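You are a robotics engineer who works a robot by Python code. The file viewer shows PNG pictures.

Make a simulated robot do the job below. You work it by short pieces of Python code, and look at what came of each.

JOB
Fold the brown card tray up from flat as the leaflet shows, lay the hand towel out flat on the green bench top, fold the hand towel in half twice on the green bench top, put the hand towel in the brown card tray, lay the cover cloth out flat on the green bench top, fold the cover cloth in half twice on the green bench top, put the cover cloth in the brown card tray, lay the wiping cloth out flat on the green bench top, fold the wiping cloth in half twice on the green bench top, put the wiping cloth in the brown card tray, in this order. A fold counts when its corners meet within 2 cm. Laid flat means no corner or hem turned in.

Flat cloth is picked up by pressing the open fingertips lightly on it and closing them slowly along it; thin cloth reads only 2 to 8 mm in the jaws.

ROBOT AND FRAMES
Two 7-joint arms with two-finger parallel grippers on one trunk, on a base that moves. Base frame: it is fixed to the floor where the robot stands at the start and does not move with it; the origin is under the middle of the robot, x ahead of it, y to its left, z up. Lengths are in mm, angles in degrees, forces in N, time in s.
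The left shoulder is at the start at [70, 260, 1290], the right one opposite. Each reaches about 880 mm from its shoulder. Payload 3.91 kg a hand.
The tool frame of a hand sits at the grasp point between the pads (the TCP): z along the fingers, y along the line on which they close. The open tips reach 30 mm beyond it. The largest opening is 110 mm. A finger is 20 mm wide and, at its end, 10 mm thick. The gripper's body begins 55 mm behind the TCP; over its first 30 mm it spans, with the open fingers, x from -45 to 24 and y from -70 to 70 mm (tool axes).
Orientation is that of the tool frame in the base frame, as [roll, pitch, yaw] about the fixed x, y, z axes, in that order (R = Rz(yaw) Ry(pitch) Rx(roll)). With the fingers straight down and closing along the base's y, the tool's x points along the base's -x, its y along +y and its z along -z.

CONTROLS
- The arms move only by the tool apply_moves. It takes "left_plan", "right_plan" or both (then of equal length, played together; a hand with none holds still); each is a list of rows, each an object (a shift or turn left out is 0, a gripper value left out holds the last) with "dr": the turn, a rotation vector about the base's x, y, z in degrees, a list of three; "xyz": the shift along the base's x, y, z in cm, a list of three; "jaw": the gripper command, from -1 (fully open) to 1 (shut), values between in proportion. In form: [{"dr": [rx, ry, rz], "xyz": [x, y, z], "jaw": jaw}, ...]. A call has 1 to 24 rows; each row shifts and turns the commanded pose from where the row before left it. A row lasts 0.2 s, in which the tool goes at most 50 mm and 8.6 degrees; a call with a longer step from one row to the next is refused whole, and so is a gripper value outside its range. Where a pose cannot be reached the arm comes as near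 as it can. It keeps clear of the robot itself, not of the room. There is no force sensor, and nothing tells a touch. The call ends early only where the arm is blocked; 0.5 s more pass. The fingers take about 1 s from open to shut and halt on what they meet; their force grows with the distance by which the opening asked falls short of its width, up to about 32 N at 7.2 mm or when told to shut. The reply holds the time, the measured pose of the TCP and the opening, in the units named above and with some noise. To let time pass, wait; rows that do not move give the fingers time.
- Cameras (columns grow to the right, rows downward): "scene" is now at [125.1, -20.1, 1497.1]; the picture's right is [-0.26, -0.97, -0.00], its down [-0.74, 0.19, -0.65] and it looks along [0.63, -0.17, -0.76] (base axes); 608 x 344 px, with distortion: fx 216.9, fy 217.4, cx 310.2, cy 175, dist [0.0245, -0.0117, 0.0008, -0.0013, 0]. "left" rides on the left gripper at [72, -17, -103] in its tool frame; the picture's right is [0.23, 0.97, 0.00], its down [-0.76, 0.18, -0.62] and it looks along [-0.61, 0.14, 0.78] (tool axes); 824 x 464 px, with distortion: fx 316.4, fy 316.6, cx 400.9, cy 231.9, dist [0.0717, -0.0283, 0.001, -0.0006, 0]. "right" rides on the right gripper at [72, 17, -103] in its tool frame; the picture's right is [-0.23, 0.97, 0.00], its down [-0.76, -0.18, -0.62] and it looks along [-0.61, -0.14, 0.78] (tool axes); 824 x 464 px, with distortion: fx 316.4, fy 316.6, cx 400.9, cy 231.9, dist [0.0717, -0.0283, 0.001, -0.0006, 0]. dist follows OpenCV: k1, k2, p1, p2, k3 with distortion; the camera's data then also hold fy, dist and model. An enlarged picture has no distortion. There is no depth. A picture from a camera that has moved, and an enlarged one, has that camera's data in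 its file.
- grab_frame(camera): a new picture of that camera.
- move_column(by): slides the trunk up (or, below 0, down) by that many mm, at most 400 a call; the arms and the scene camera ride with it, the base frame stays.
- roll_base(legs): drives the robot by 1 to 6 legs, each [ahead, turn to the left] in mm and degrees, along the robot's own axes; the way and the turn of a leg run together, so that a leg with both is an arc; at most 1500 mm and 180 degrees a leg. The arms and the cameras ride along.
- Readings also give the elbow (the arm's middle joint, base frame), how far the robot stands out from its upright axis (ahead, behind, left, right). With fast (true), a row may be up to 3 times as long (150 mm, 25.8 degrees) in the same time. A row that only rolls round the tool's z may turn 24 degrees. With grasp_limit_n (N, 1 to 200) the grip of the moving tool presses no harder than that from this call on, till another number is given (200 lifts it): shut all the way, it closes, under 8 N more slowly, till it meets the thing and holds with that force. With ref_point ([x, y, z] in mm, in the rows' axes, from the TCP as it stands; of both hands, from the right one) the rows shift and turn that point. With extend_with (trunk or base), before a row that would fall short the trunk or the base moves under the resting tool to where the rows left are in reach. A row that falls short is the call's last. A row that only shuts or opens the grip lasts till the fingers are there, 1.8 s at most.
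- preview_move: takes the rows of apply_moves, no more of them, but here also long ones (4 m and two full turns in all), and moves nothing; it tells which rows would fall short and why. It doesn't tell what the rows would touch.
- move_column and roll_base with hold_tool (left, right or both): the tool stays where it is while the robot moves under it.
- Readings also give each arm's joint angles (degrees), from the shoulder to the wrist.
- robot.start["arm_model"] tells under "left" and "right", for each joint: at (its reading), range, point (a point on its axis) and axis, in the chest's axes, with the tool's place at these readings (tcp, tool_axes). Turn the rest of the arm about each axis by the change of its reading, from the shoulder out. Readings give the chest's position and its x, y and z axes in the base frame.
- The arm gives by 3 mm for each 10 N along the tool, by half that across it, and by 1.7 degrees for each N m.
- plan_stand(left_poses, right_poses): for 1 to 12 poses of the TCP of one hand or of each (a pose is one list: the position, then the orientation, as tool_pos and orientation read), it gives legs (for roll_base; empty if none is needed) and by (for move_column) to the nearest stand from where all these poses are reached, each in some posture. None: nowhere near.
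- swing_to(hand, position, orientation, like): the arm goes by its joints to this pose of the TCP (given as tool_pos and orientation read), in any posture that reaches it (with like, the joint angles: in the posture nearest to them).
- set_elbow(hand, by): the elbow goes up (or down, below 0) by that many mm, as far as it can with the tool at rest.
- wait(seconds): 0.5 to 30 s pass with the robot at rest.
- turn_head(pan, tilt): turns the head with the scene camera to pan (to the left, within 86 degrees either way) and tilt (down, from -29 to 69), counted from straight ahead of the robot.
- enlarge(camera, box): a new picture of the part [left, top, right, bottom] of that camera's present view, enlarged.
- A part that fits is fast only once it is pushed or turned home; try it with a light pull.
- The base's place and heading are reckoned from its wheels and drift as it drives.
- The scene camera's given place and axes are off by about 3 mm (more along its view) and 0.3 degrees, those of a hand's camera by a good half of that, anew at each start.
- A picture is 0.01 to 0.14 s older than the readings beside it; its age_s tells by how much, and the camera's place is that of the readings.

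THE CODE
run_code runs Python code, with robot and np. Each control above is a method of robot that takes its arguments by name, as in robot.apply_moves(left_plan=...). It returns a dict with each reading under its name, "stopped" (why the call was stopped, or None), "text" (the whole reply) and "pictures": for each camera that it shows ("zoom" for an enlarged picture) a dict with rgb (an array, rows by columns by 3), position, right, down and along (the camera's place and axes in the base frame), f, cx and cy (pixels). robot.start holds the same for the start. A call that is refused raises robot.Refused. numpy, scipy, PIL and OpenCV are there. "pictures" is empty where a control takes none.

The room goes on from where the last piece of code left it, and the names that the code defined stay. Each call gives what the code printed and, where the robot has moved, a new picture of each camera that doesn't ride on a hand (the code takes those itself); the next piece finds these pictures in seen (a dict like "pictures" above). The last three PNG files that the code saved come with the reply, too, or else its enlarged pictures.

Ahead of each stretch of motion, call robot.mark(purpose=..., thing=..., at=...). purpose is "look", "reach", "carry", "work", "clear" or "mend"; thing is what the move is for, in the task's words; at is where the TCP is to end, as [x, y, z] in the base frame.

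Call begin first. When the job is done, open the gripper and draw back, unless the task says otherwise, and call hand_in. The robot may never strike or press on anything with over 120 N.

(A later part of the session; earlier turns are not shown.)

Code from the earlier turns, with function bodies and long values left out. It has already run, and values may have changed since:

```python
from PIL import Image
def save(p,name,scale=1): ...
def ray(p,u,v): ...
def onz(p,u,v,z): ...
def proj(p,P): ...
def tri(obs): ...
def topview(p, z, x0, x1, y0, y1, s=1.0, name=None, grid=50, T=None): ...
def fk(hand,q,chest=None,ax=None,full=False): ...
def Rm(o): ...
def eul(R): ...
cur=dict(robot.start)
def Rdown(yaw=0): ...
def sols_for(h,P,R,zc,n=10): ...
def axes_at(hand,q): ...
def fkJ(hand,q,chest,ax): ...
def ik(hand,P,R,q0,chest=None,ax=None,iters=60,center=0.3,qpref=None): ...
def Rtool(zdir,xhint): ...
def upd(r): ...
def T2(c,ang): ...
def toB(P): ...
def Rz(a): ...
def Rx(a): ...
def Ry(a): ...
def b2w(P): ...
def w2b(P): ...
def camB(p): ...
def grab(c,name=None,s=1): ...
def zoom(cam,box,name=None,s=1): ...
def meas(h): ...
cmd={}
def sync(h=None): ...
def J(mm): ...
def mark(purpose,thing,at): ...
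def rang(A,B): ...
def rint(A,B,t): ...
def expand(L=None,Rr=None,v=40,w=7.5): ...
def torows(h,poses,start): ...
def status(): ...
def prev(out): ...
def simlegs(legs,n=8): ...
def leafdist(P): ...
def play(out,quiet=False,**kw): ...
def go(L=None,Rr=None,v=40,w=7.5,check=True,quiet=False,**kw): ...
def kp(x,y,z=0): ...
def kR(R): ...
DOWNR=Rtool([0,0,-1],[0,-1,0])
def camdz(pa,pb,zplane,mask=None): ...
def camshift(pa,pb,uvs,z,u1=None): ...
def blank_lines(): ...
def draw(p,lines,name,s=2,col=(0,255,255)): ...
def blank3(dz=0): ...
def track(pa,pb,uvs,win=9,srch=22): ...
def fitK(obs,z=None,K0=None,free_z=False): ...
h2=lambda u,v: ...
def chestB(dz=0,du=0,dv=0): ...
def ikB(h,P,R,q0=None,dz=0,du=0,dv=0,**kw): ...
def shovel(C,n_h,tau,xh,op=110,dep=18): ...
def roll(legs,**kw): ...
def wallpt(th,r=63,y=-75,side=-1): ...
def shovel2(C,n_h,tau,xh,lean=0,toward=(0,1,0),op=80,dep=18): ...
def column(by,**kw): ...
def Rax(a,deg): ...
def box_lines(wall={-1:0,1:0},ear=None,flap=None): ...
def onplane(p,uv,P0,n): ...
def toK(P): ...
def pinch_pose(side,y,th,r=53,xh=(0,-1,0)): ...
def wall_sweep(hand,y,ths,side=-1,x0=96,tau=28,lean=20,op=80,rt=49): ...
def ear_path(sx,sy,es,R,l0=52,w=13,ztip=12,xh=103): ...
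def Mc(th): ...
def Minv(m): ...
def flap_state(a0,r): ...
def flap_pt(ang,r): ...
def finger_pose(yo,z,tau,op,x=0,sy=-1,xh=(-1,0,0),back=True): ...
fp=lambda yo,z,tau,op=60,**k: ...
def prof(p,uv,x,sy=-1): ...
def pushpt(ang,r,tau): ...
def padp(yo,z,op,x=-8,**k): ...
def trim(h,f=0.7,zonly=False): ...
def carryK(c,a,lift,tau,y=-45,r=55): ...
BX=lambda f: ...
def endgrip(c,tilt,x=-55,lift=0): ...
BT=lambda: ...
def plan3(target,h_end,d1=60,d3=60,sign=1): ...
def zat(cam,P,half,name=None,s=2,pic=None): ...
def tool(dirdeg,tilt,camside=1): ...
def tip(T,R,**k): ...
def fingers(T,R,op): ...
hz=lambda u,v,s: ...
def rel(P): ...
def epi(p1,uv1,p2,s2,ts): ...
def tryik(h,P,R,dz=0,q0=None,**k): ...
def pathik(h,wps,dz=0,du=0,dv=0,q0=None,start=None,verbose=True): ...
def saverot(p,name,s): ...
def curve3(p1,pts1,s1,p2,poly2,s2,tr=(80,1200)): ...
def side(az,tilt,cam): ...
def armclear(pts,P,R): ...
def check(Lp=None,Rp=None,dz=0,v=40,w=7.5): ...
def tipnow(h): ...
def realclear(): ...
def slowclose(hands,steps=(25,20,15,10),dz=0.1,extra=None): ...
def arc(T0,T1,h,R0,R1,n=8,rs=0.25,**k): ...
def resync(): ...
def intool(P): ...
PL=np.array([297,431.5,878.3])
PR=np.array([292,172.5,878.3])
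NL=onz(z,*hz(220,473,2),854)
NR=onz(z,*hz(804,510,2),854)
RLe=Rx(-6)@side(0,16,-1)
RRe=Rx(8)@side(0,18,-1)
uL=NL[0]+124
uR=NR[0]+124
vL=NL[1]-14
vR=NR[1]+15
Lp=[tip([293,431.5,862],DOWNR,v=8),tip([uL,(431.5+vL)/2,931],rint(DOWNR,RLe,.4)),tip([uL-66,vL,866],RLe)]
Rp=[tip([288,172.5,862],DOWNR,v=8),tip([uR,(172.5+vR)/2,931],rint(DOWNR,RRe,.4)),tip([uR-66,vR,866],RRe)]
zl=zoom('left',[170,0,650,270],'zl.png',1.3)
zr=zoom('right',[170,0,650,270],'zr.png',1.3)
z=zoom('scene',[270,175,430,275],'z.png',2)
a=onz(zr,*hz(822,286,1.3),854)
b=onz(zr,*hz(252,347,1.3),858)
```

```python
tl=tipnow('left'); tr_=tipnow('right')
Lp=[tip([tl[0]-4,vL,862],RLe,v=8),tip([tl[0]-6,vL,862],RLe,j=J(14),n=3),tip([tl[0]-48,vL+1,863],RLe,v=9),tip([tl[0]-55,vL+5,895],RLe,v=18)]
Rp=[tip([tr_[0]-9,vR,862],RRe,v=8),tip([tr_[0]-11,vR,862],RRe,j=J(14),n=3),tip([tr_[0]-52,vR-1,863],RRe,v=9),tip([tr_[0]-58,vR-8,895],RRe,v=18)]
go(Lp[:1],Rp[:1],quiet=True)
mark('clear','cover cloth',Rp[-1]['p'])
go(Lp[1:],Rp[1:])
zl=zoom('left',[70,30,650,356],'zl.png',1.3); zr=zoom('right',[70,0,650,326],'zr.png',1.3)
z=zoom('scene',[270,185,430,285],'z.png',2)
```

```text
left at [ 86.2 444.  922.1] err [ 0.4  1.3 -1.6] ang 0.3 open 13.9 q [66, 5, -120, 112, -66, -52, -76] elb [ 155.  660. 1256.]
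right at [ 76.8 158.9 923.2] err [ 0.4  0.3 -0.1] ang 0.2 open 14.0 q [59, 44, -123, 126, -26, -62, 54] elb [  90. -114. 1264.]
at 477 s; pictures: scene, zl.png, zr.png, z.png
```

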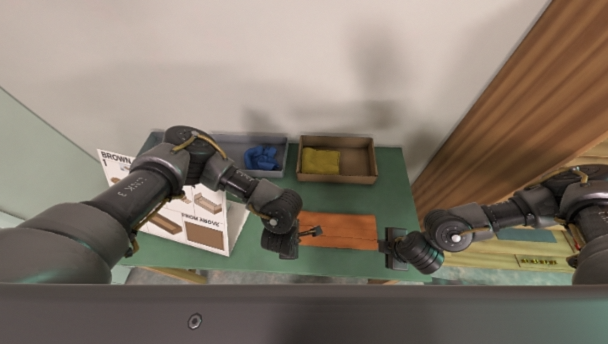

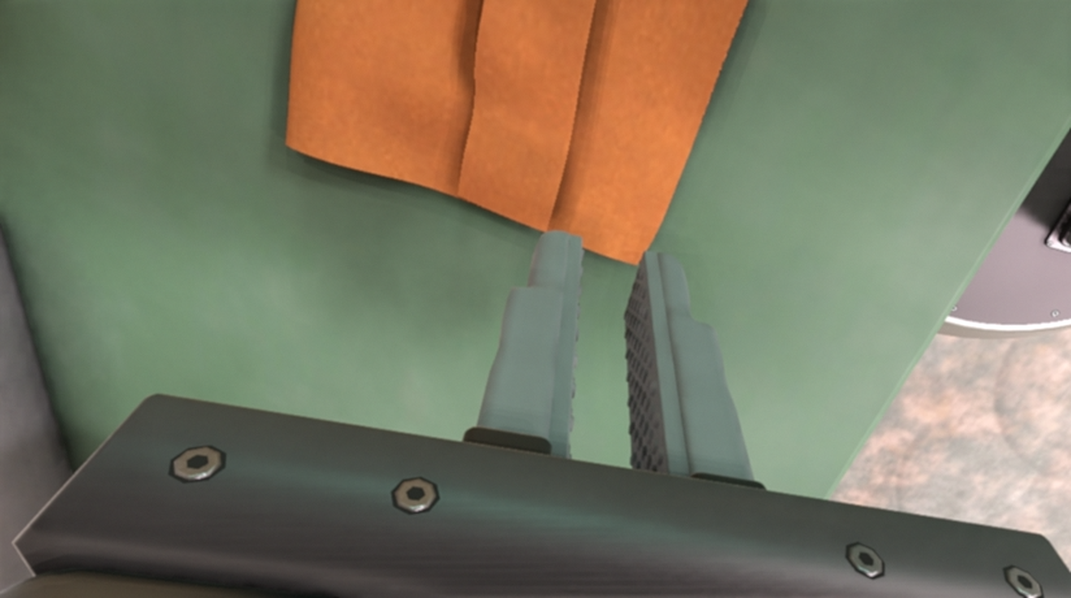

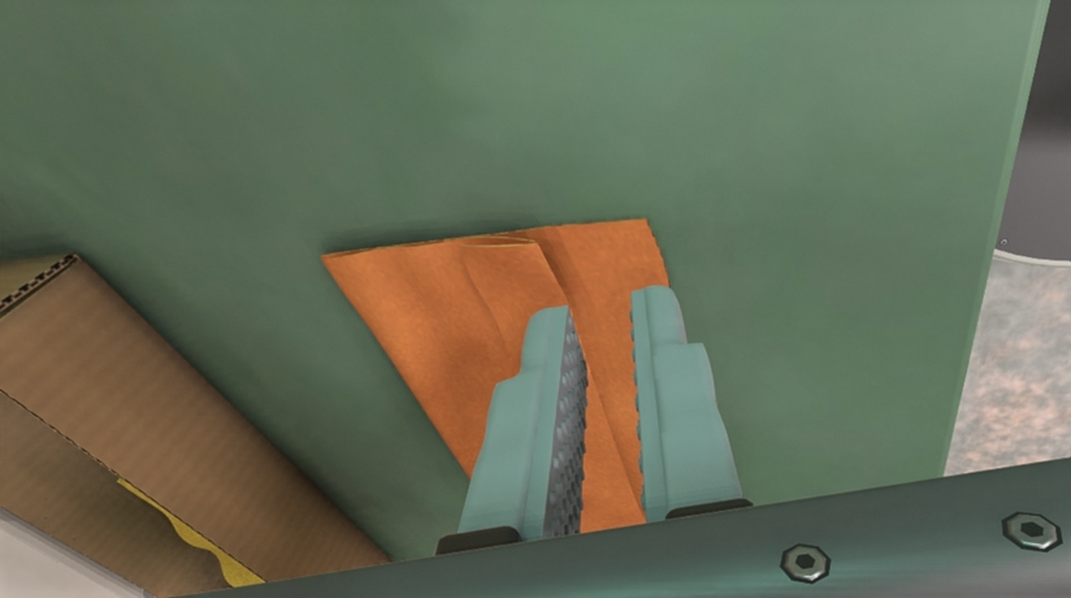

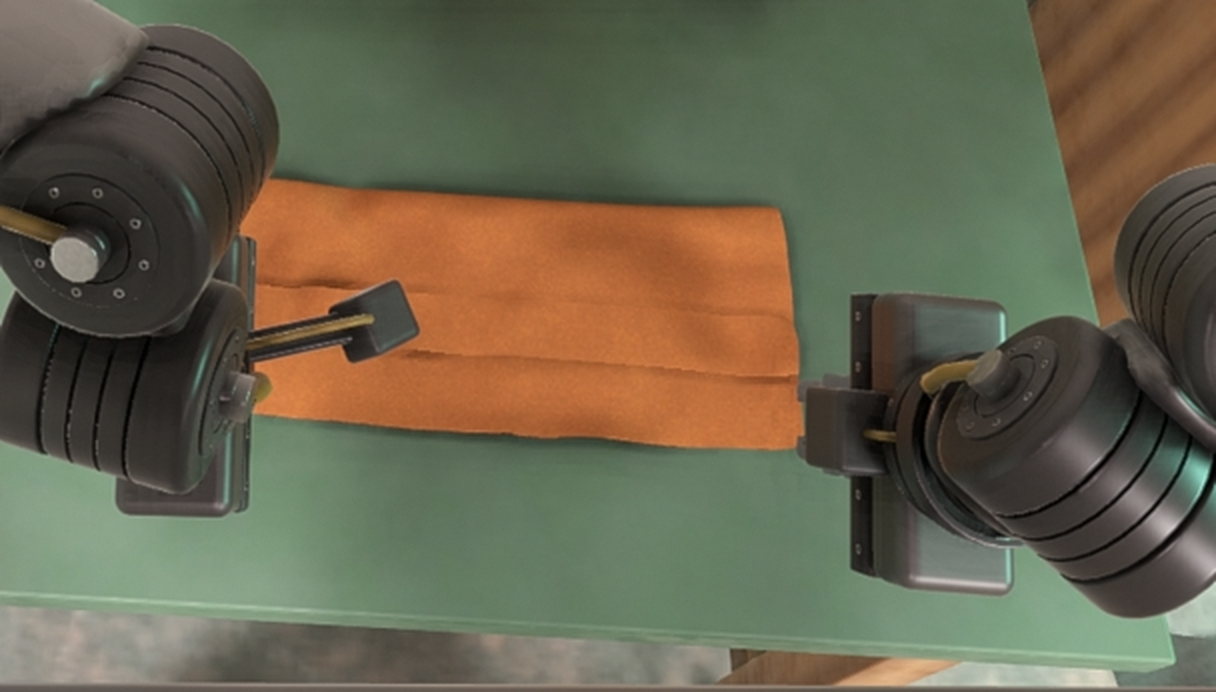

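```python
for n_,px,zz in [('near',(638,265),852),('crease',(548,232),856),('free',(458,195),856),('fold',(287,146),858)]: print('L',n_,onz(zl,*hz(*px,1.3),zz).round(1))
for n_,px,zz in [('near',(646,219),854),('crease',(537,241),858),('free',(463,243),857),('fold',(321,256),858)]: print('R',n_,onz(zr,*hz(*px,1.3),zz).round(1))
for px in [(790,320),(600,308),(400,286),(270,286),(795,378),(600,366),(420,353)]: print(px,onz(z,*hz(*px,2),858).round(1))
zr1=zoom('right',[290,100,410,170],'zr.png',1.4)
zl1=zoom('left',[280,80,420,180],'zl.png',1.4)
```

```text
L near [ 91.8 452.  852. ]
L crease [122.2 450.  856. ]
L free [154.  448.1 856. ]
L fold [214.5 450.8 858. ]
R near [ 84.6 157.3 854. ]
R crease [119.1 158.4 858. ]
R free [146.1 157.  857. ]
R fold [206.2 155.5 858. ]
(790, 320) [147.  156.4 858. ]
(600, 308) [149.1 254.4 858. ]
(400, 286) [156.4 358.7 858. ]
(270, 286) [153.4 426.9 858. ]
(795, 378) [116.8 157.5 858. ]
(600, 366) [118.6 256.  858. ]
(420, 353) [121.3 347.8 858. ]
at 477 s; pictures: zr.png, zl.png
```

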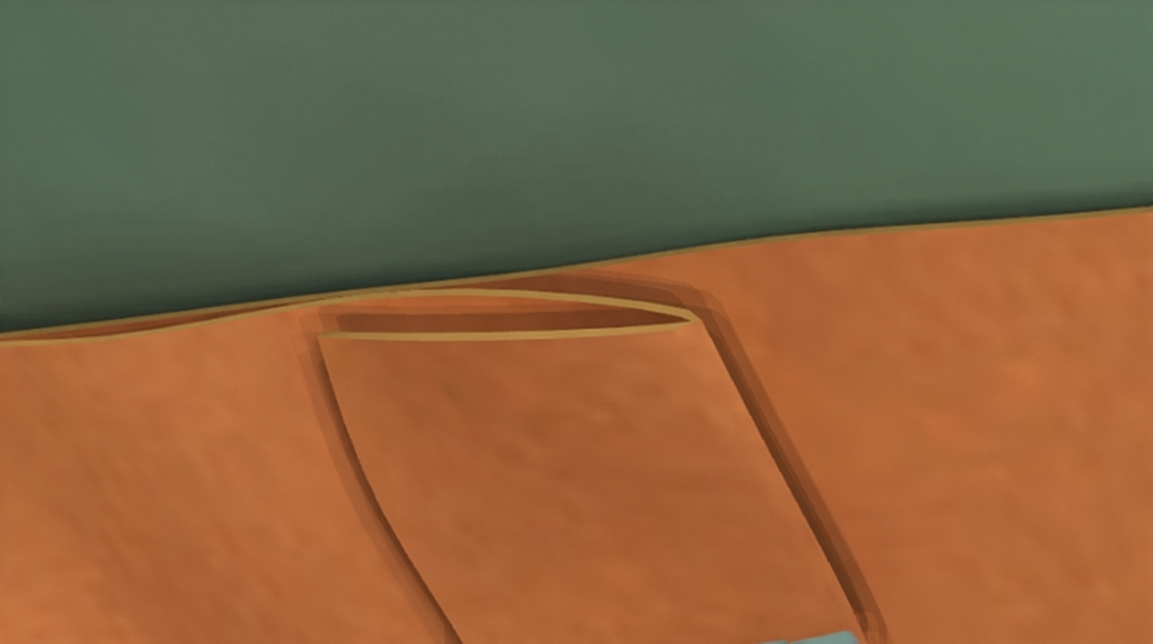

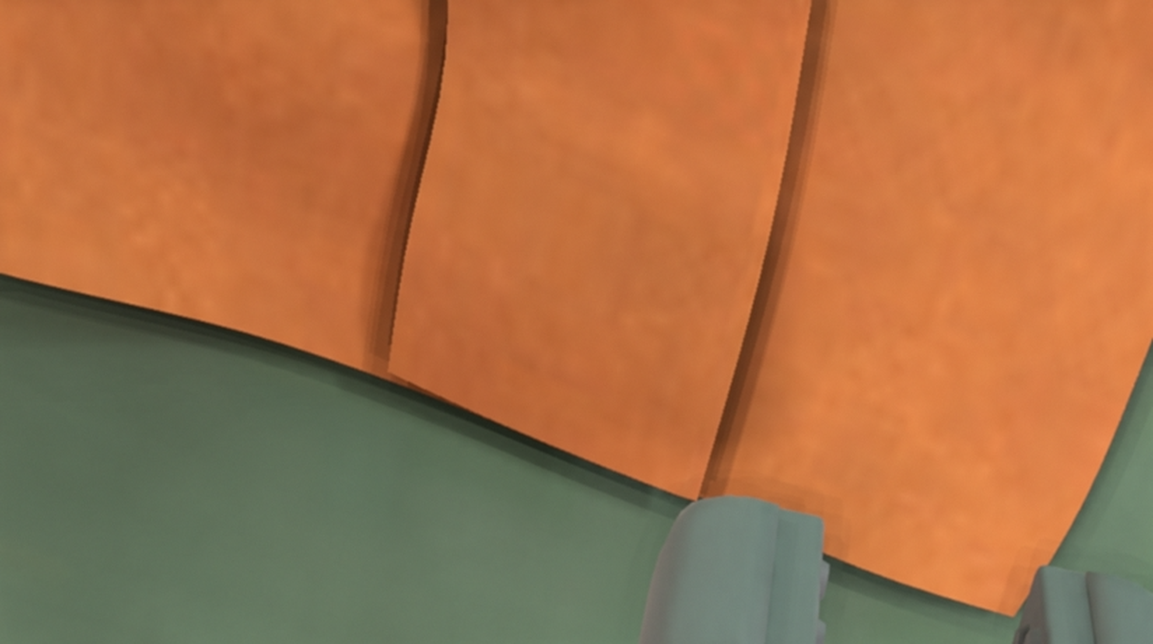

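```python
status()
ps=grab('scene','s.png',2)
pl=grab('left','l.png',1)
pr=grab('right','r.png',1)
```

```text
left at [ 86.2 444.  922.1] err [ 0.4  1.3 -1.6] ang 0.3 open 13.9 q [66, 5, -120, 112, -66, -52, -76] elb [ 155.  660. 1256.]
right at [ 76.8 158.9 923.2] err [ 0.4  0.3 -0.1] ang 0.2 open 14.0 q [59, 44, -123, 126, -26, -62, 54] elb [  90. -114. 1264.]
at 477 s; pictures: s.png, l.png, r.png
```

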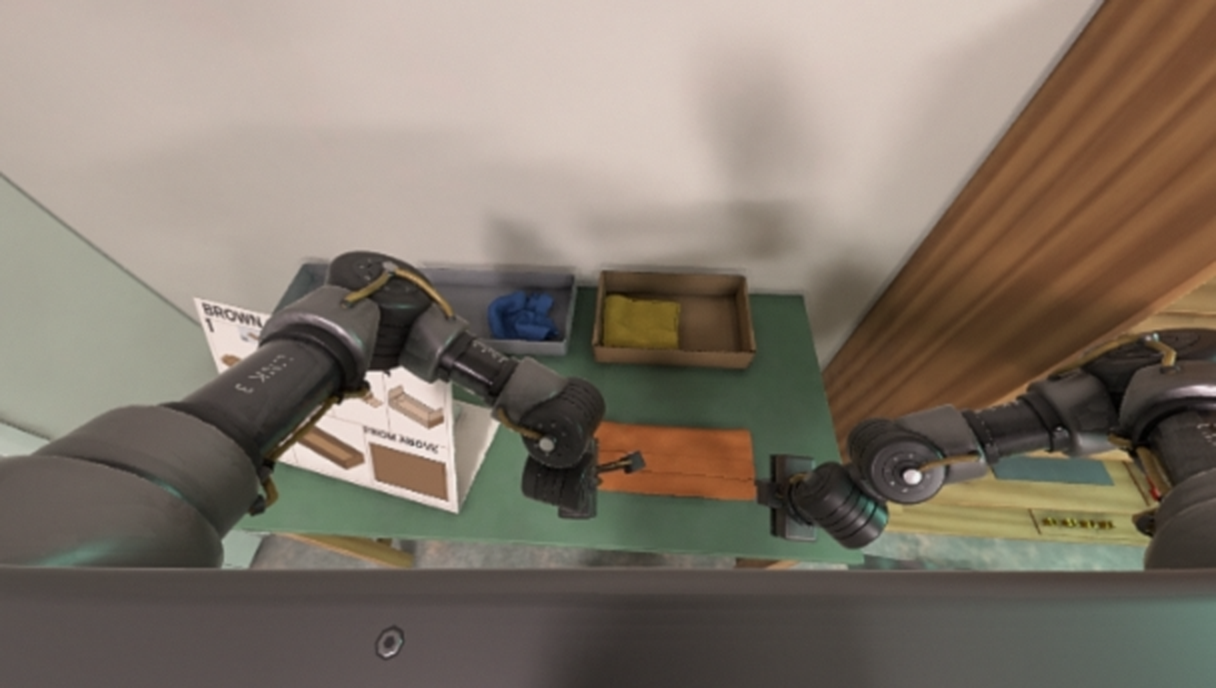

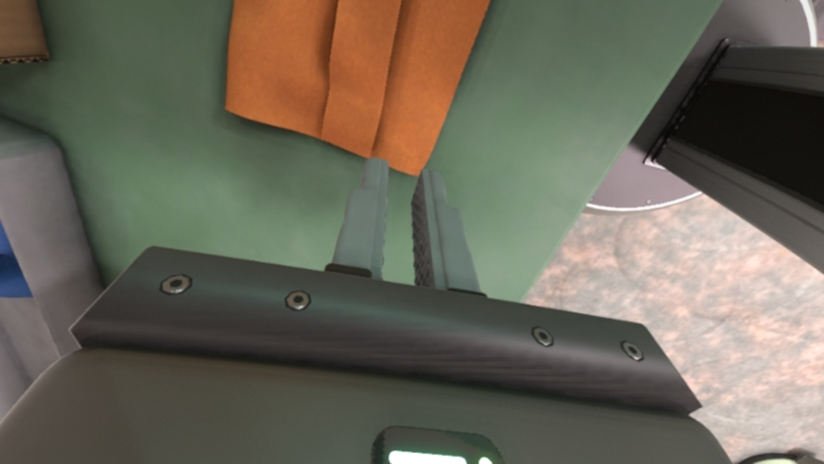

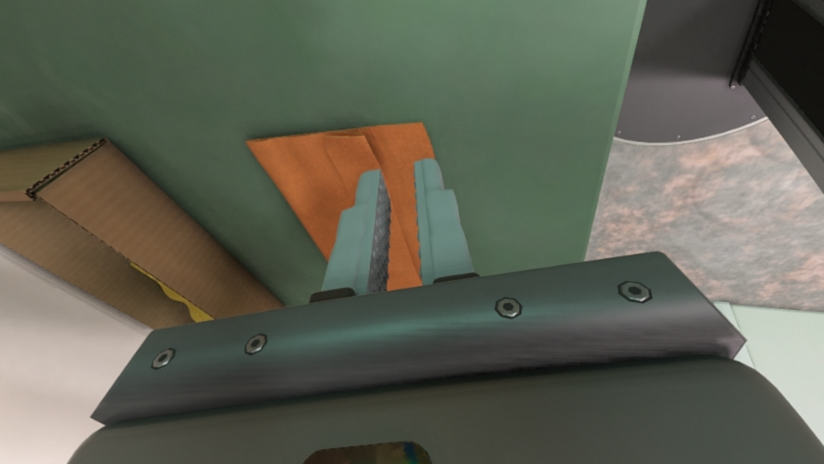

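```python
zr=zoom('right',[290,100,430,200],'zr.png',1)
zl=zoom('left',[280,0,460,180],'zl.png',1)
zs=zoom('scene',[290,200,390,260],'zs.png',2)
print(zr['rgb'].shape,zl['rgb'].shape,zs['rgb'].shape,pr['position'],pl['position'])
```

```text
(460, 824, 3) (460, 824, 3) (346, 608, 3) [  28.7   74.5 1004.8] [  74.4  382.7 1033.4]
at 477 s; pictures: zr.png, zl.png, zs.png
```

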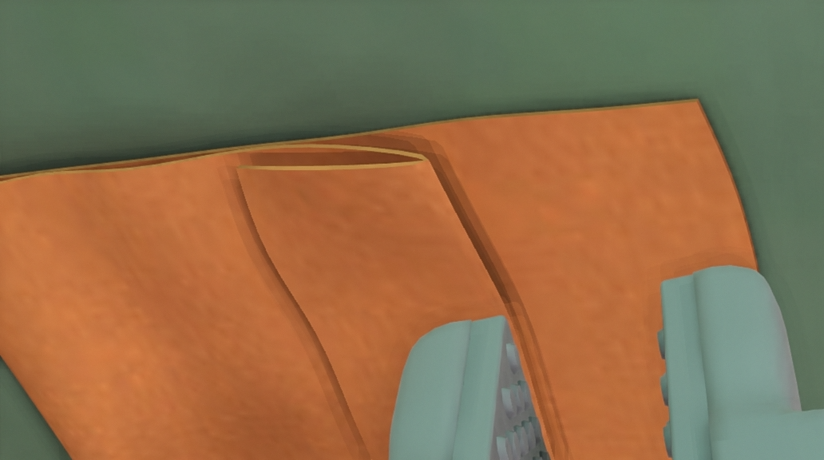

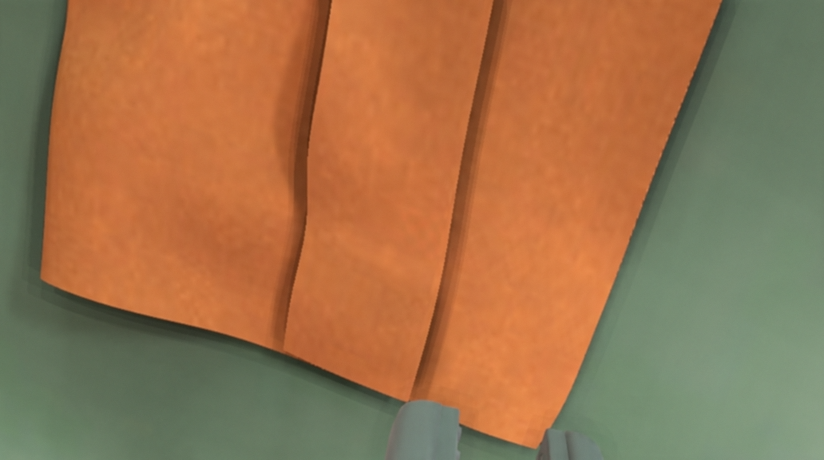

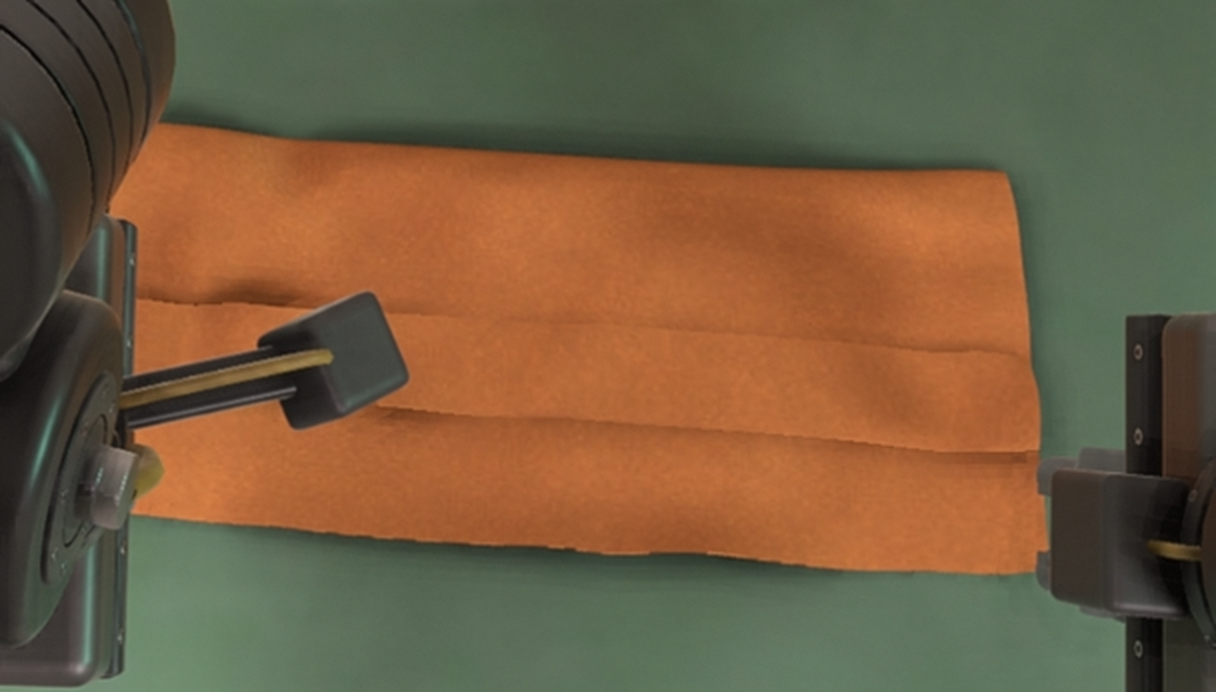

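```python
for z in (855,857,859):
    print(z,'L',[onz(zl,*q,z).round(1).tolist() for q in[(285,352),(296,280),(305,215),(308,150),(318,70),(412,400),(440,290),(458,190)]])
    print(z,'R',[onz(zr,*q,z).round(1).tolist() for q in[(238,168),(258,235),(295,295),(325,360),(428,157),(470,235),(505,305)]])
def padpose(C,R,op,**k):
    # C: pad-side tip edge centre of the far finger
    yfar=R[:,1]*np.sign(R[0,1])
    return dict(p=np.array(C,float)-yfar*op/2-R[:,2]*30,R=R,**k)
for t in (0,-4):
  for rl,rr in((0,0),(-3,3)):
    RL=Rx(rl)@side(0,t,-1); RR=Rx(rr)@side(0,t,-1)
    print('t',t,rl,rr)
    check([padpose((160,412,862),RL,60,j=J(60)),padpose((155,412,853),RL,60),padpose((120,412,875),RL,60),padpose((85,412,858),RL,60)],
          [padpose((152,168,862),RR,60,j=J(60)),padpose((148,168,853),RR,60),padpose((115,168,875),RR,60),padpose((80,168,858),RR,60)])
```

```text
855 L [[154.0, 448.9, 855.0], [153.6, 432.4, 855.0], [153.5, 418.8, 855.0], [154.6, 406.5, 855.0], [154.7, 392.2, 855.0], [122.2, 449.8, 855.0], [121.4, 424.6, 855.0], [122.2, 404.9, 855.0]]
855 R [[149.2, 159.1, 855.0], [151.4, 169.5, 855.0], [150.3, 179.7, 855.0], [150.8, 191.6, 855.0], [121.0, 160.3, 855.0], [119.4, 172.1, 855.0], [118.3, 183.6, 855.0]]
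857 L [[153.1, 448.2, 857.0], [152.7, 431.8, 857.0], [152.6, 418.3, 857.0], [153.7, 406.2, 857.0], [153.8, 392.1, 857.0], [121.7, 449.1, 857.0], [120.8, 424.1, 857.0], [121.6, 404.7, 857.0]]
857 R [[147.6, 157.9, 857.0], [149.7, 168.2, 857.0], [148.7, 178.3, 857.0], [149.2, 190.0, 857.0], [119.8, 159.2, 857.0], [118.2, 170.8, 857.0], [117.1, 182.1, 857.0]]
859 L [[152.2, 447.4, 859.0], [151.8, 431.3, 859.0], [151.7, 417.9, 859.0], [152.8, 405.9, 859.0], [152.9, 392.0, 859.0], [121.2, 448.3, 859.0], [120.3, 423.6, 859.0], [121.1, 404.4, 859.0]]
859 R [[146.0, 156.8, 859.0], [148.1, 166.9, 859.0], [147.1, 176.9, 859.0], [147.6, 188.5, 859.0], [118.5, 158.0, 859.0], [117.0, 169.5, 859.0], [115.9, 180.7, 859.0]]
t 0 0 0
left rows 7 err 0 margin 13 leaf 65 shelf 549 bodyz 938 q [60, 0, -114, 98, -70, -33, -84] elb [ 138.  622. 1226.]
right rows 7 err 0 margin 17 leaf 428 shelf 73 bodyz 938 q [54, 34, -109, 116, -65, -44, 80] elb [ 108.  -57. 1225.]
every row is in reach
t 0 -3 3
left rows 7 err 0 margin 15 leaf 61 shelf 559 bodyz 936 q [58, 3, -112, 99, -68, -35, -87] elb [ 134.  643. 1218.]
right rows 7 err 0 margin 20 leaf 436 shelf 72 bodyz 937 q [51, 38, -105, 117, -62, -44, 73] elb [  91.  -78. 1223.]
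every row is in reach
t -4 0 0
left rows 8 err 0 margin 14 leaf 68 shelf 549 bodyz 935 q [61, 0, -114, 96, -69, -28, -86] elb [ 142.  625. 1231.]
right rows 8 err 0 margin 17 leaf 426 shelf 72 bodyz 935 q [55, 34, -109, 114, -66, -38, 79] elb [ 115.  -55. 1232.]
every row is in reach
t -4 -3 3
left rows 8 err 0 margin 16 leaf 64 shelf 558 bodyz 933 q [59, 3, -112, 98, -67, -29, -90] elb [ 138.  645. 1224.]
right rows 8 err 0 margin 19 leaf 435 shelf 72 bodyz 934 q [53, 37, -105, 115, -63, -37, 73] elb [  99.  -75. 1230.]
every row is in reach
at 477 s; pictures: scene
```

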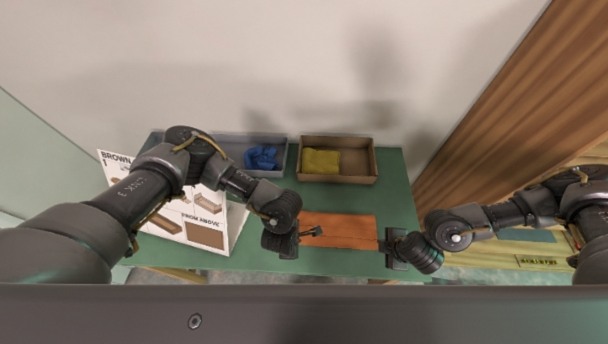

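```python
RP=side(0,-3,-1)
mark('mend','cover cloth hem turned back',padpose((157,412,861),RP,60)['p'])
go([padpose((145,418,885),RP,60,j=J(60)),padpose((157,412,861),RP,60,v=25)],[padpose((140,165,885),RP,60,j=J(60)),padpose((152.5,166,861),RP,60,v=25)])
status()
def padnow(h):
    p,R=meas(h); yfar=R[:,1]*np.sign(R[0,1]); return p+R[:,2]*30+yfar*cur[h+'_opening']/2
print(padnow('left'),padnow('right'))
pl=grab('left'); pr=grab('right')
def zat2(cam,pic,P,half,name):
    c=proj(pic,np.array([P],float))[0]; return zoom(cam,[c[0]-half*1.78,c[1]-half,c[0]+half*1.78,c[1]+half],name)
zl=zat2('left',pl,(145,412,857),55,'zl.png'); zr=zat2('right',pr,(140,166,857),55,'zr.png')
```

```text
left at [128.2 410.2 891.9] err [-0.4 -1.8 -0.6] ang 0.3 open 60.5 q [66, -1, -115, 86, -64, -20, -96] elb [ 155.  620. 1259.]
right at [124.4 164.1 892.1] err [ 0.2 -1.9 -0.4] ang 0.2 open 59.9 q [68, 30, -120, 106, -55, -26, 74] elb [ 156.  -33. 1284.]
left at [128.2 410.2 891.9] err [-0.4 -1.8 -0.6] ang 0.3 open 60.5 q [66, -1, -115, 86, -64, -20, -96] elb [ 155.  620. 1259.]
right at [124.4 164.1 892.1] err [ 0.2 -1.9 -0.4] ang 0.2 open 59.9 q [68, 30, -120, 106, -55, -26, 74] elb [ 156.  -33. 1284.]
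[156.9 410.2 860.4] [152.7 164.  860.6]
at 478 s; pictures: scene, zl.png, zr.png
```

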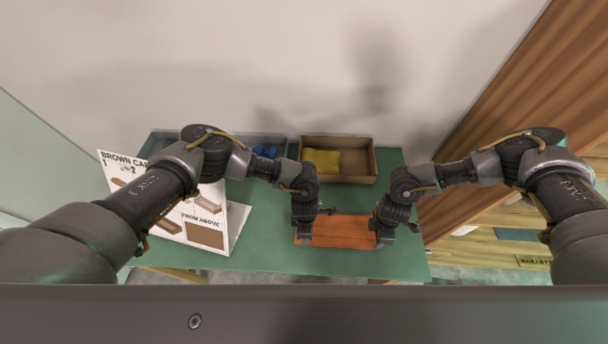

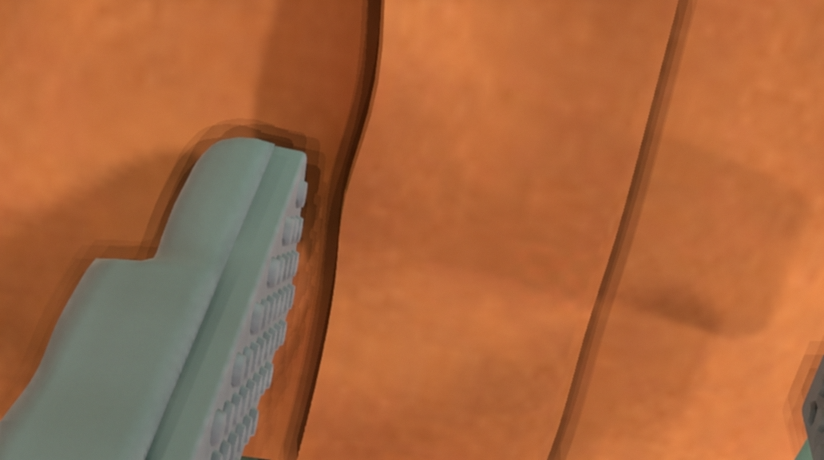

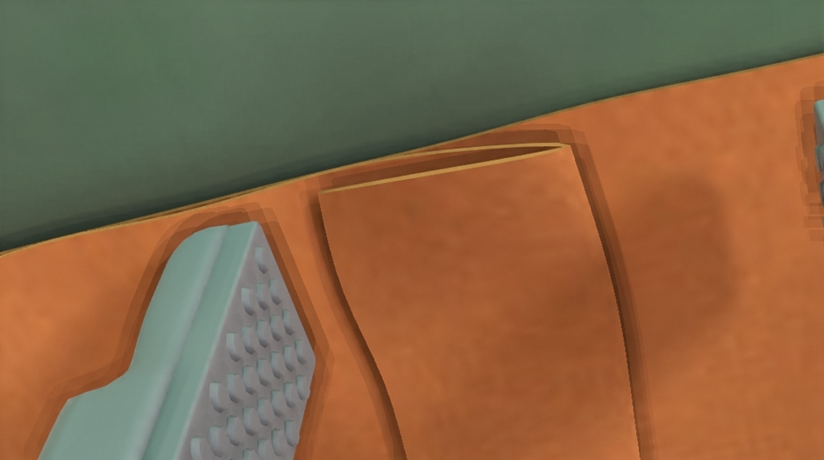

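```python
print('L pad',onz(zl,306,153,860.4).round(1),'R pad',onz(zr,257,222,860.6).round(1),onz(zr,316,360,860.6).round(1))
for z in (854,856,858):
    print(z,'L',[onz(zl,*q,z).round(1).tolist() for q in[(383,20),(372,105),(347,190),(335,290),(320,380)]])
    print(z,'R',[onz(zr,*q,z).round(1).tolist() for q in[(320,193),(338,275),(372,355),(405,455),(568,146)]])
# project finger model
for h,zz,n in(('left',zl,'zl.png'),('right',zr,'zr.png')):
    p,R=meas(h); draw(zz,fingers(p+R[:,2]*30,R,cur[h+'_opening']),n,1)
```

```text
L pad [157.3 403.5 860.4] R pad [155.5 158.9 860.6] [155.3 178.3 860.6]
854 L [[151.4, 390.2, 854.0], [151.3, 399.6, 854.0], [152.7, 410.1, 854.0], [152.5, 423.3, 854.0], [152.8, 436.6, 854.0]]
854 R [[149.1, 160.4, 854.0], [150.6, 171.3, 854.0], [150.2, 183.6, 854.0], [150.9, 200.1, 854.0], [119.8, 161.9, 854.0]]
856 L [[151.4, 389.4, 856.0], [151.2, 398.7, 856.0], [152.7, 409.1, 856.0], [152.5, 422.1, 856.0], [152.8, 435.2, 856.0]]
856 R [[148.6, 159.4, 856.0], [150.1, 170.2, 856.0], [149.7, 182.3, 856.0], [150.4, 198.6, 856.0], [119.8, 160.9, 856.0]]
858 L [[151.3, 388.7, 858.0], [151.2, 397.9, 858.0], [152.6, 408.1, 858.0], [152.4, 420.9, 858.0], [152.8, 433.8, 858.0]]
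858 R [[148.1, 158.5, 858.0], [149.6, 169.2, 858.0], [149.2, 181.0, 858.0], [149.8, 197.2, 858.0], [119.7, 160.0, 858.0]]
at 478 s; pictures: zl.png, zr.png
```

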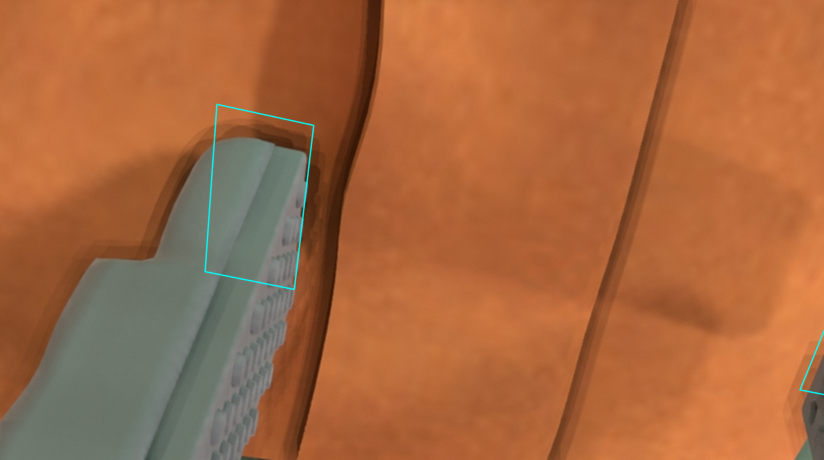

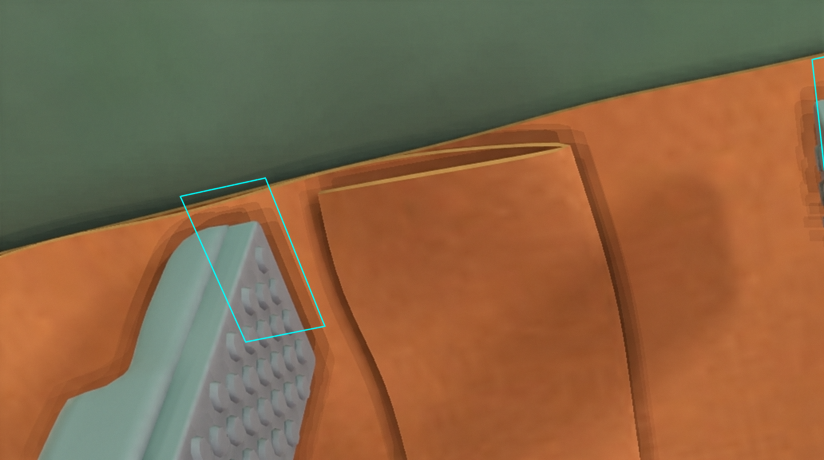

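```python
go([dict(d=[-2.0,1.5,-7.0])],[dict(d=[-3.0,1.0,-7.2])],quiet=True)
print(padnow('left'),padnow('right'))
pl=grab('left'); pr=grab('right')
zl0=zat2('left',pl,(145,412,857),55,None); zr0=zat2('right',pr,(140,166,857),55,None)
go([dict(d=[-2.5,0,0.4]),dict(d=[-2.5,0,0.6]),dict(d=[-2,0,2])],[dict(d=[-2.5,0,0.4]),dict(d=[-2.5,0,0.6]),dict(d=[-2,0,2])],quiet=True)
print(padnow('left'),padnow('right'))
pl=grab('left'); pr=grab('right')
zl=zat2('left',pl,(145,412,857),55,None); zr=zat2('right',pr,(140,166,857),55,None)
Image.fromarray(np.vstack([np.hstack([zl0['rgb'],zr0['rgb']]),np.hstack([zl['rgb'],zr['rgb']])])).save('m.png')
```

```text
[154.3 413.1 854.2] [151.5 165.7 852.6]
[146.7 413.6 855.9] [144.1 168.4 856.5]
at 480 s; pictures: scene, m.png
```

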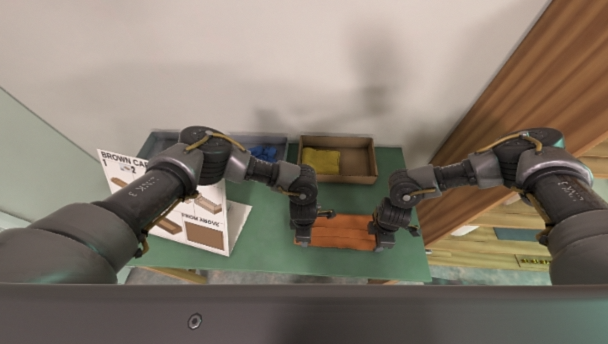

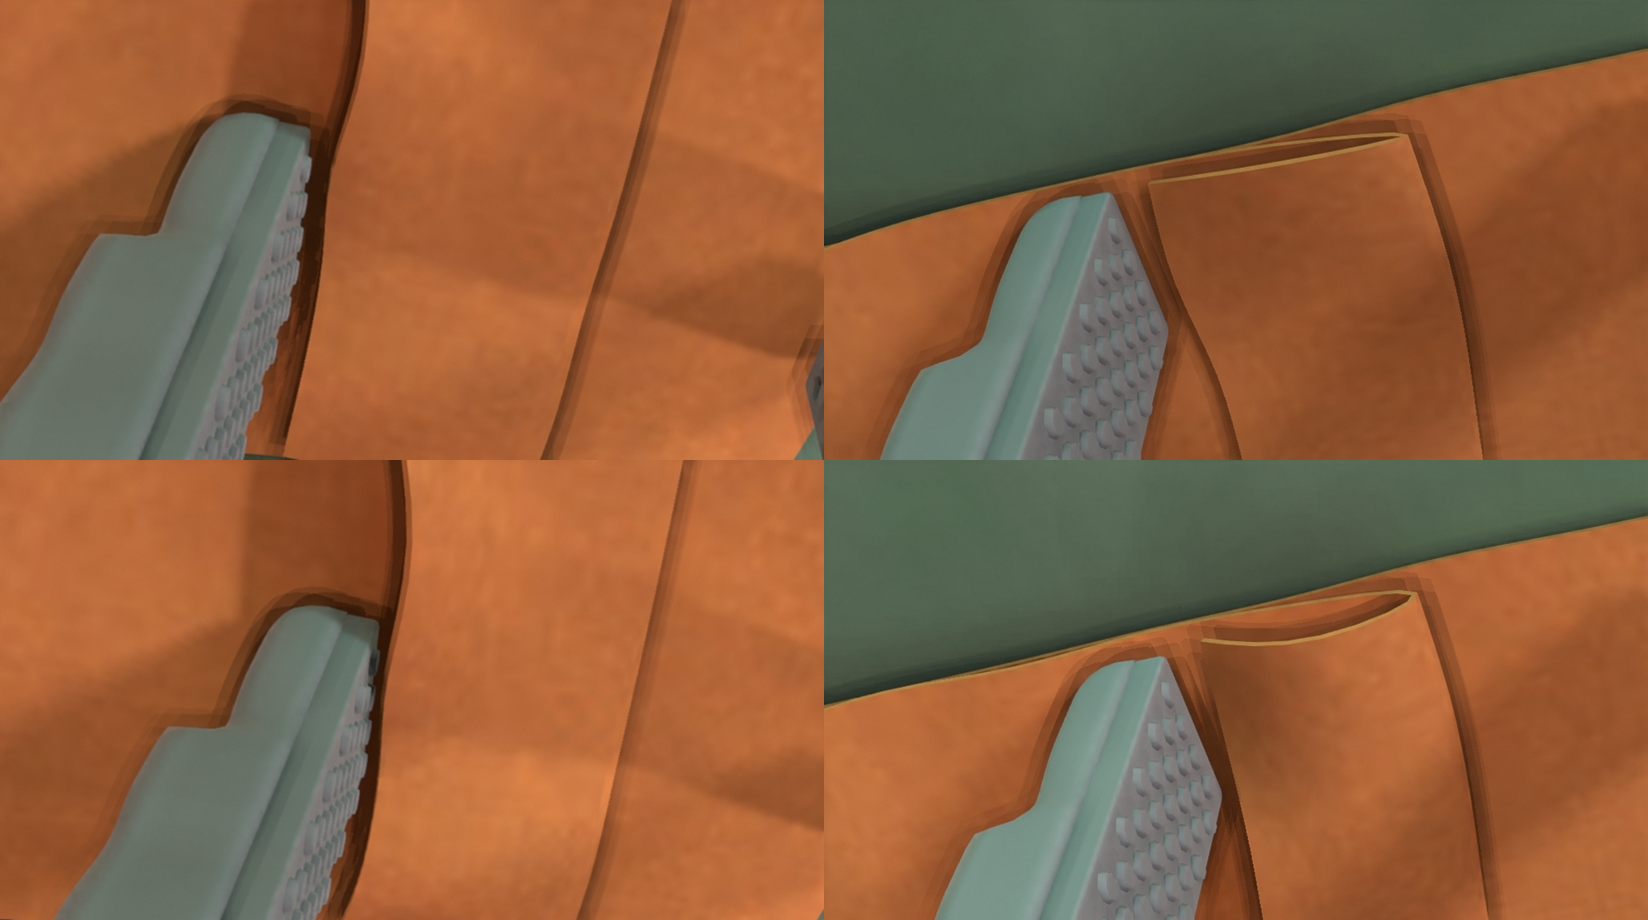

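```python
A=[dict(d=[-1,0,3]),dict(d=[-1.5,0,3]),dict(d=[-2,0,3]),dict(d=[-2.5,0,3])]
go(A,A,quiet=True)
print(padnow('left'),padnow('right'))
pl=grab('left'); pr=grab('right')
zl=zat2('left',pl,(135,412,860),75,None); zr=zat2('right',pr,(130,166,860),75,None)
Image.fromarray(np.hstack([zl['rgb'],zr['rgb']])).save('m.png')
zs=zoom('scene',[290,200,400,262],'zs.png',2)
```

```text
[141.5 412.5 868.1] [136.5 165.6 868.8]
at 481 s; pictures: scene, m.png, zs.png
```

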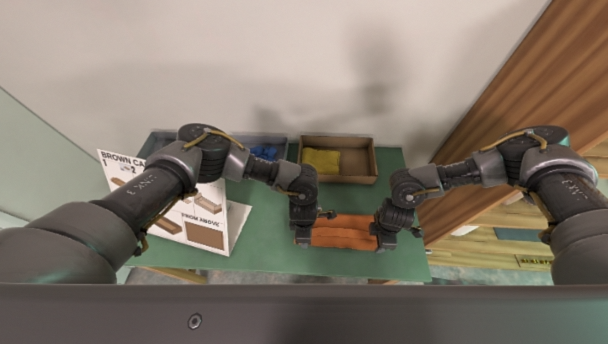

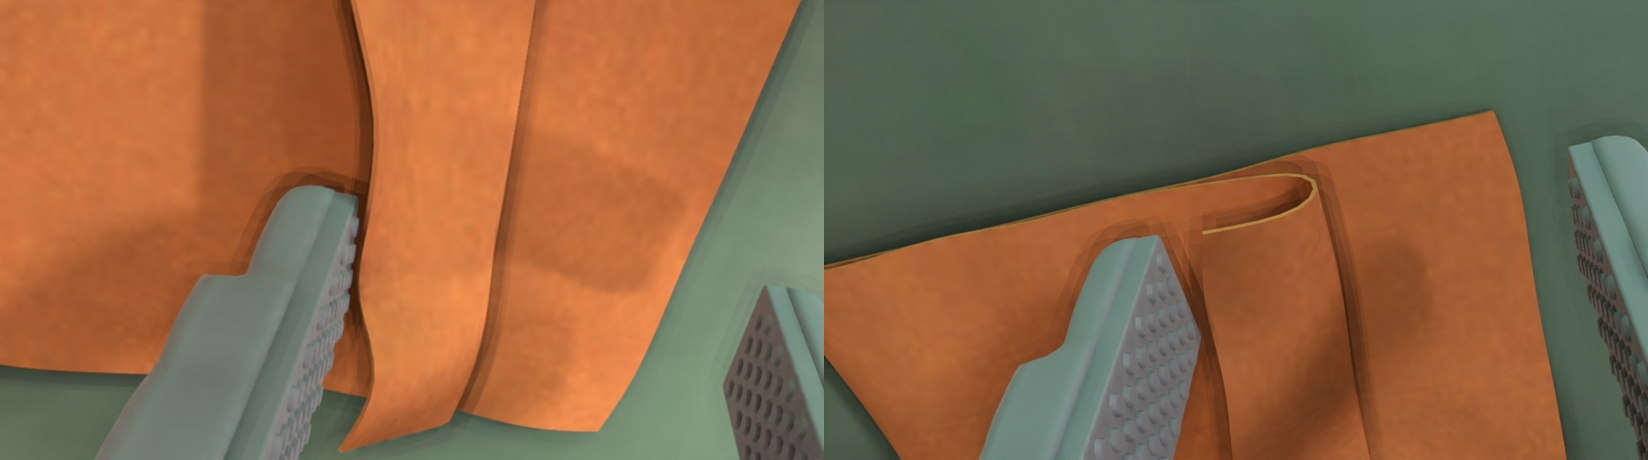

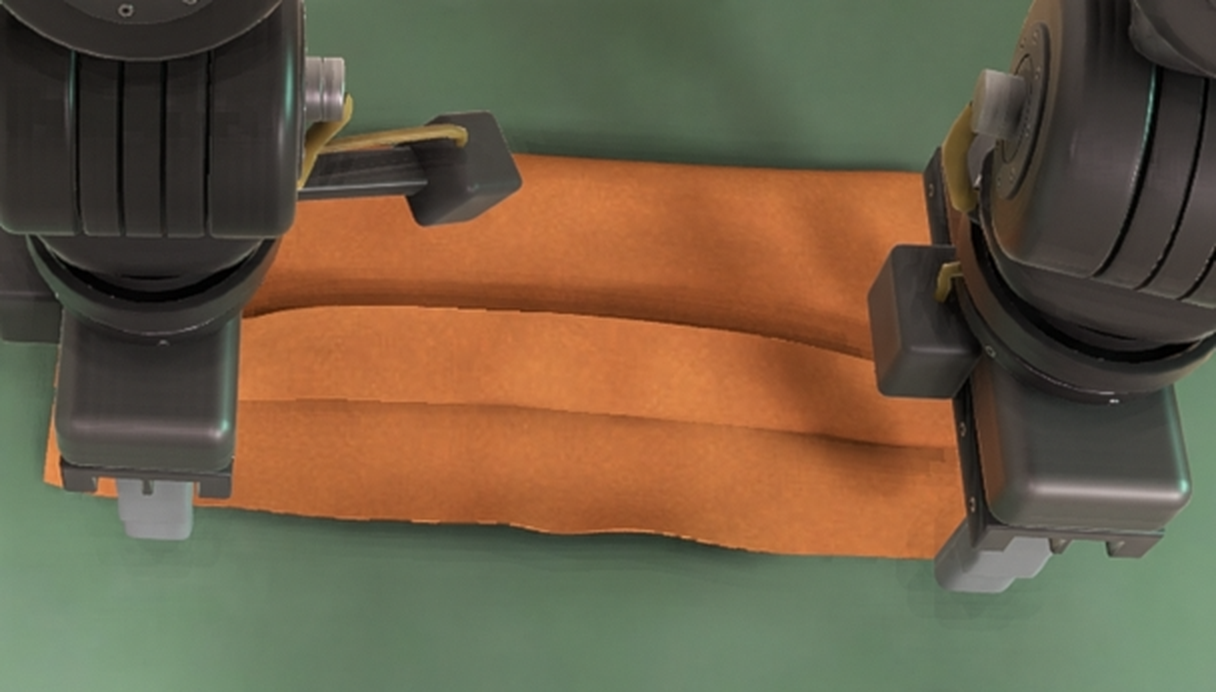

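```python
go([dict(d=[-3,0,3.5]),dict(d=[-4,0,3]),dict(d=[-5,0,2.5]),dict(d=[-6,0,1.5])],[dict(d=[-2,0,4]),dict(d=[-3,0,3.5]),dict(d=[-4.5,0,3]),dict(d=[-6,0,1.5])],quiet=True)
print(padnow('left'),padnow('right'))
pl=grab('left'); pr=grab('right')
zl=zat2('left',pl,(120,412,865),75,None); zr=zat2('right',pr,(115,166,865),75,None)
Image.fromarray(np.hstack([zl['rgb'],zr['rgb']])).save('m.png')
zs=zoom('scene',[290,200,400,262],'zs.png',2)
```

```text
[122.2 412.8 877.6] [120.5 166.  881.5]
at 482 s; pictures: scene, m.png, zs.png
```

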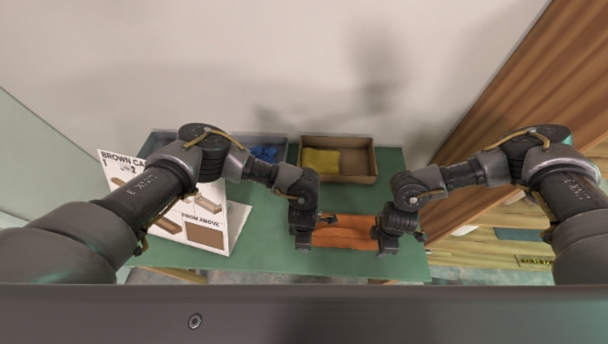

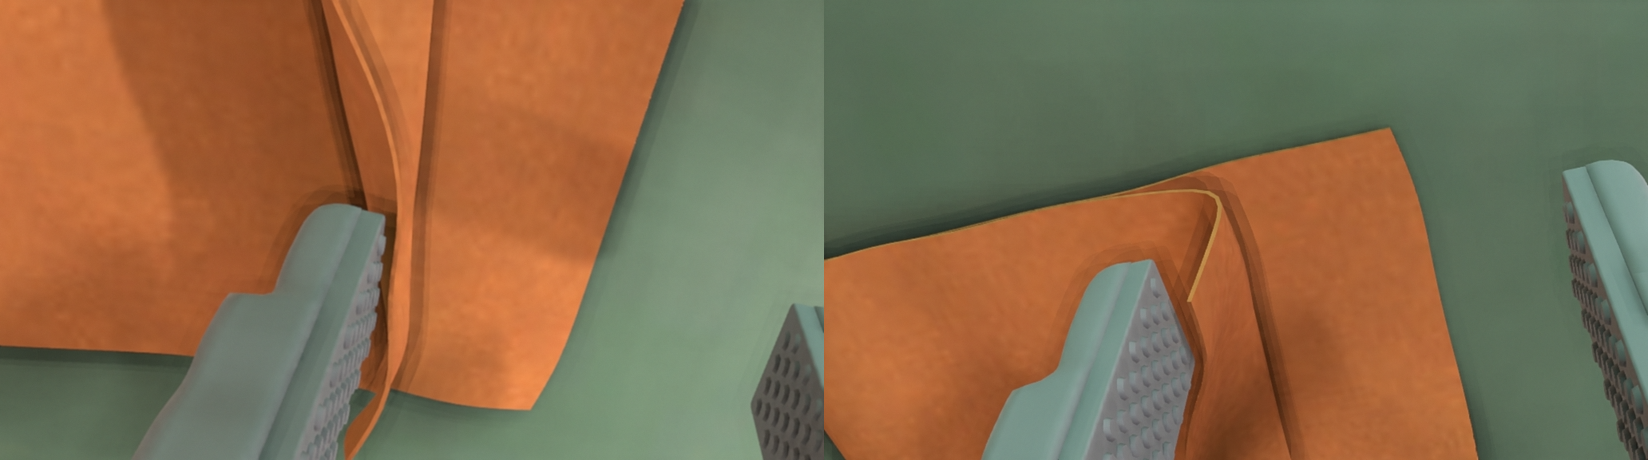

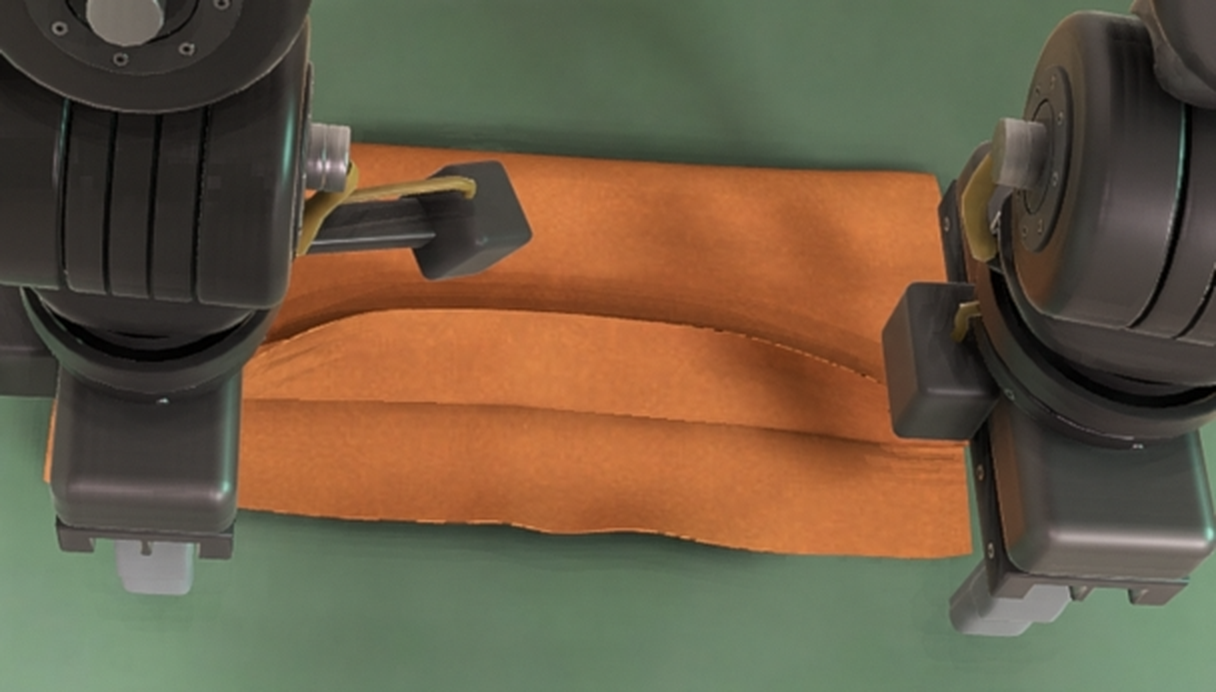

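```python
go([dict(d=[-7,0,-4]),dict(d=[-7,-1,-5]),dict(d=[-6,-2,-5]),dict(d=[-5,-2,-4])],[dict(d=[-6,1,-6]),dict(d=[-7,2,-6]),dict(d=[-7,2,-6]),dict(d=[-6,2,-4])],quiet=True)
print(padnow('left'),padnow('right'))
pl=grab('left'); pr=grab('right')
zl=zat2('left',pl,(110,400,860),90,None); zr=zat2('right',pr,(105,166,860),90,None)
Image.fromarray(np.hstack([zl['rgb'],zr['rgb']])).save('m.png')
zs=zoom('scene',[290,200,400,262],'zs.png',2)
```

```text
[ 97.9 407.7 861. ] [ 95.1 173.8 858.3]
at 484 s; pictures: scene, m.png, zs.png
```

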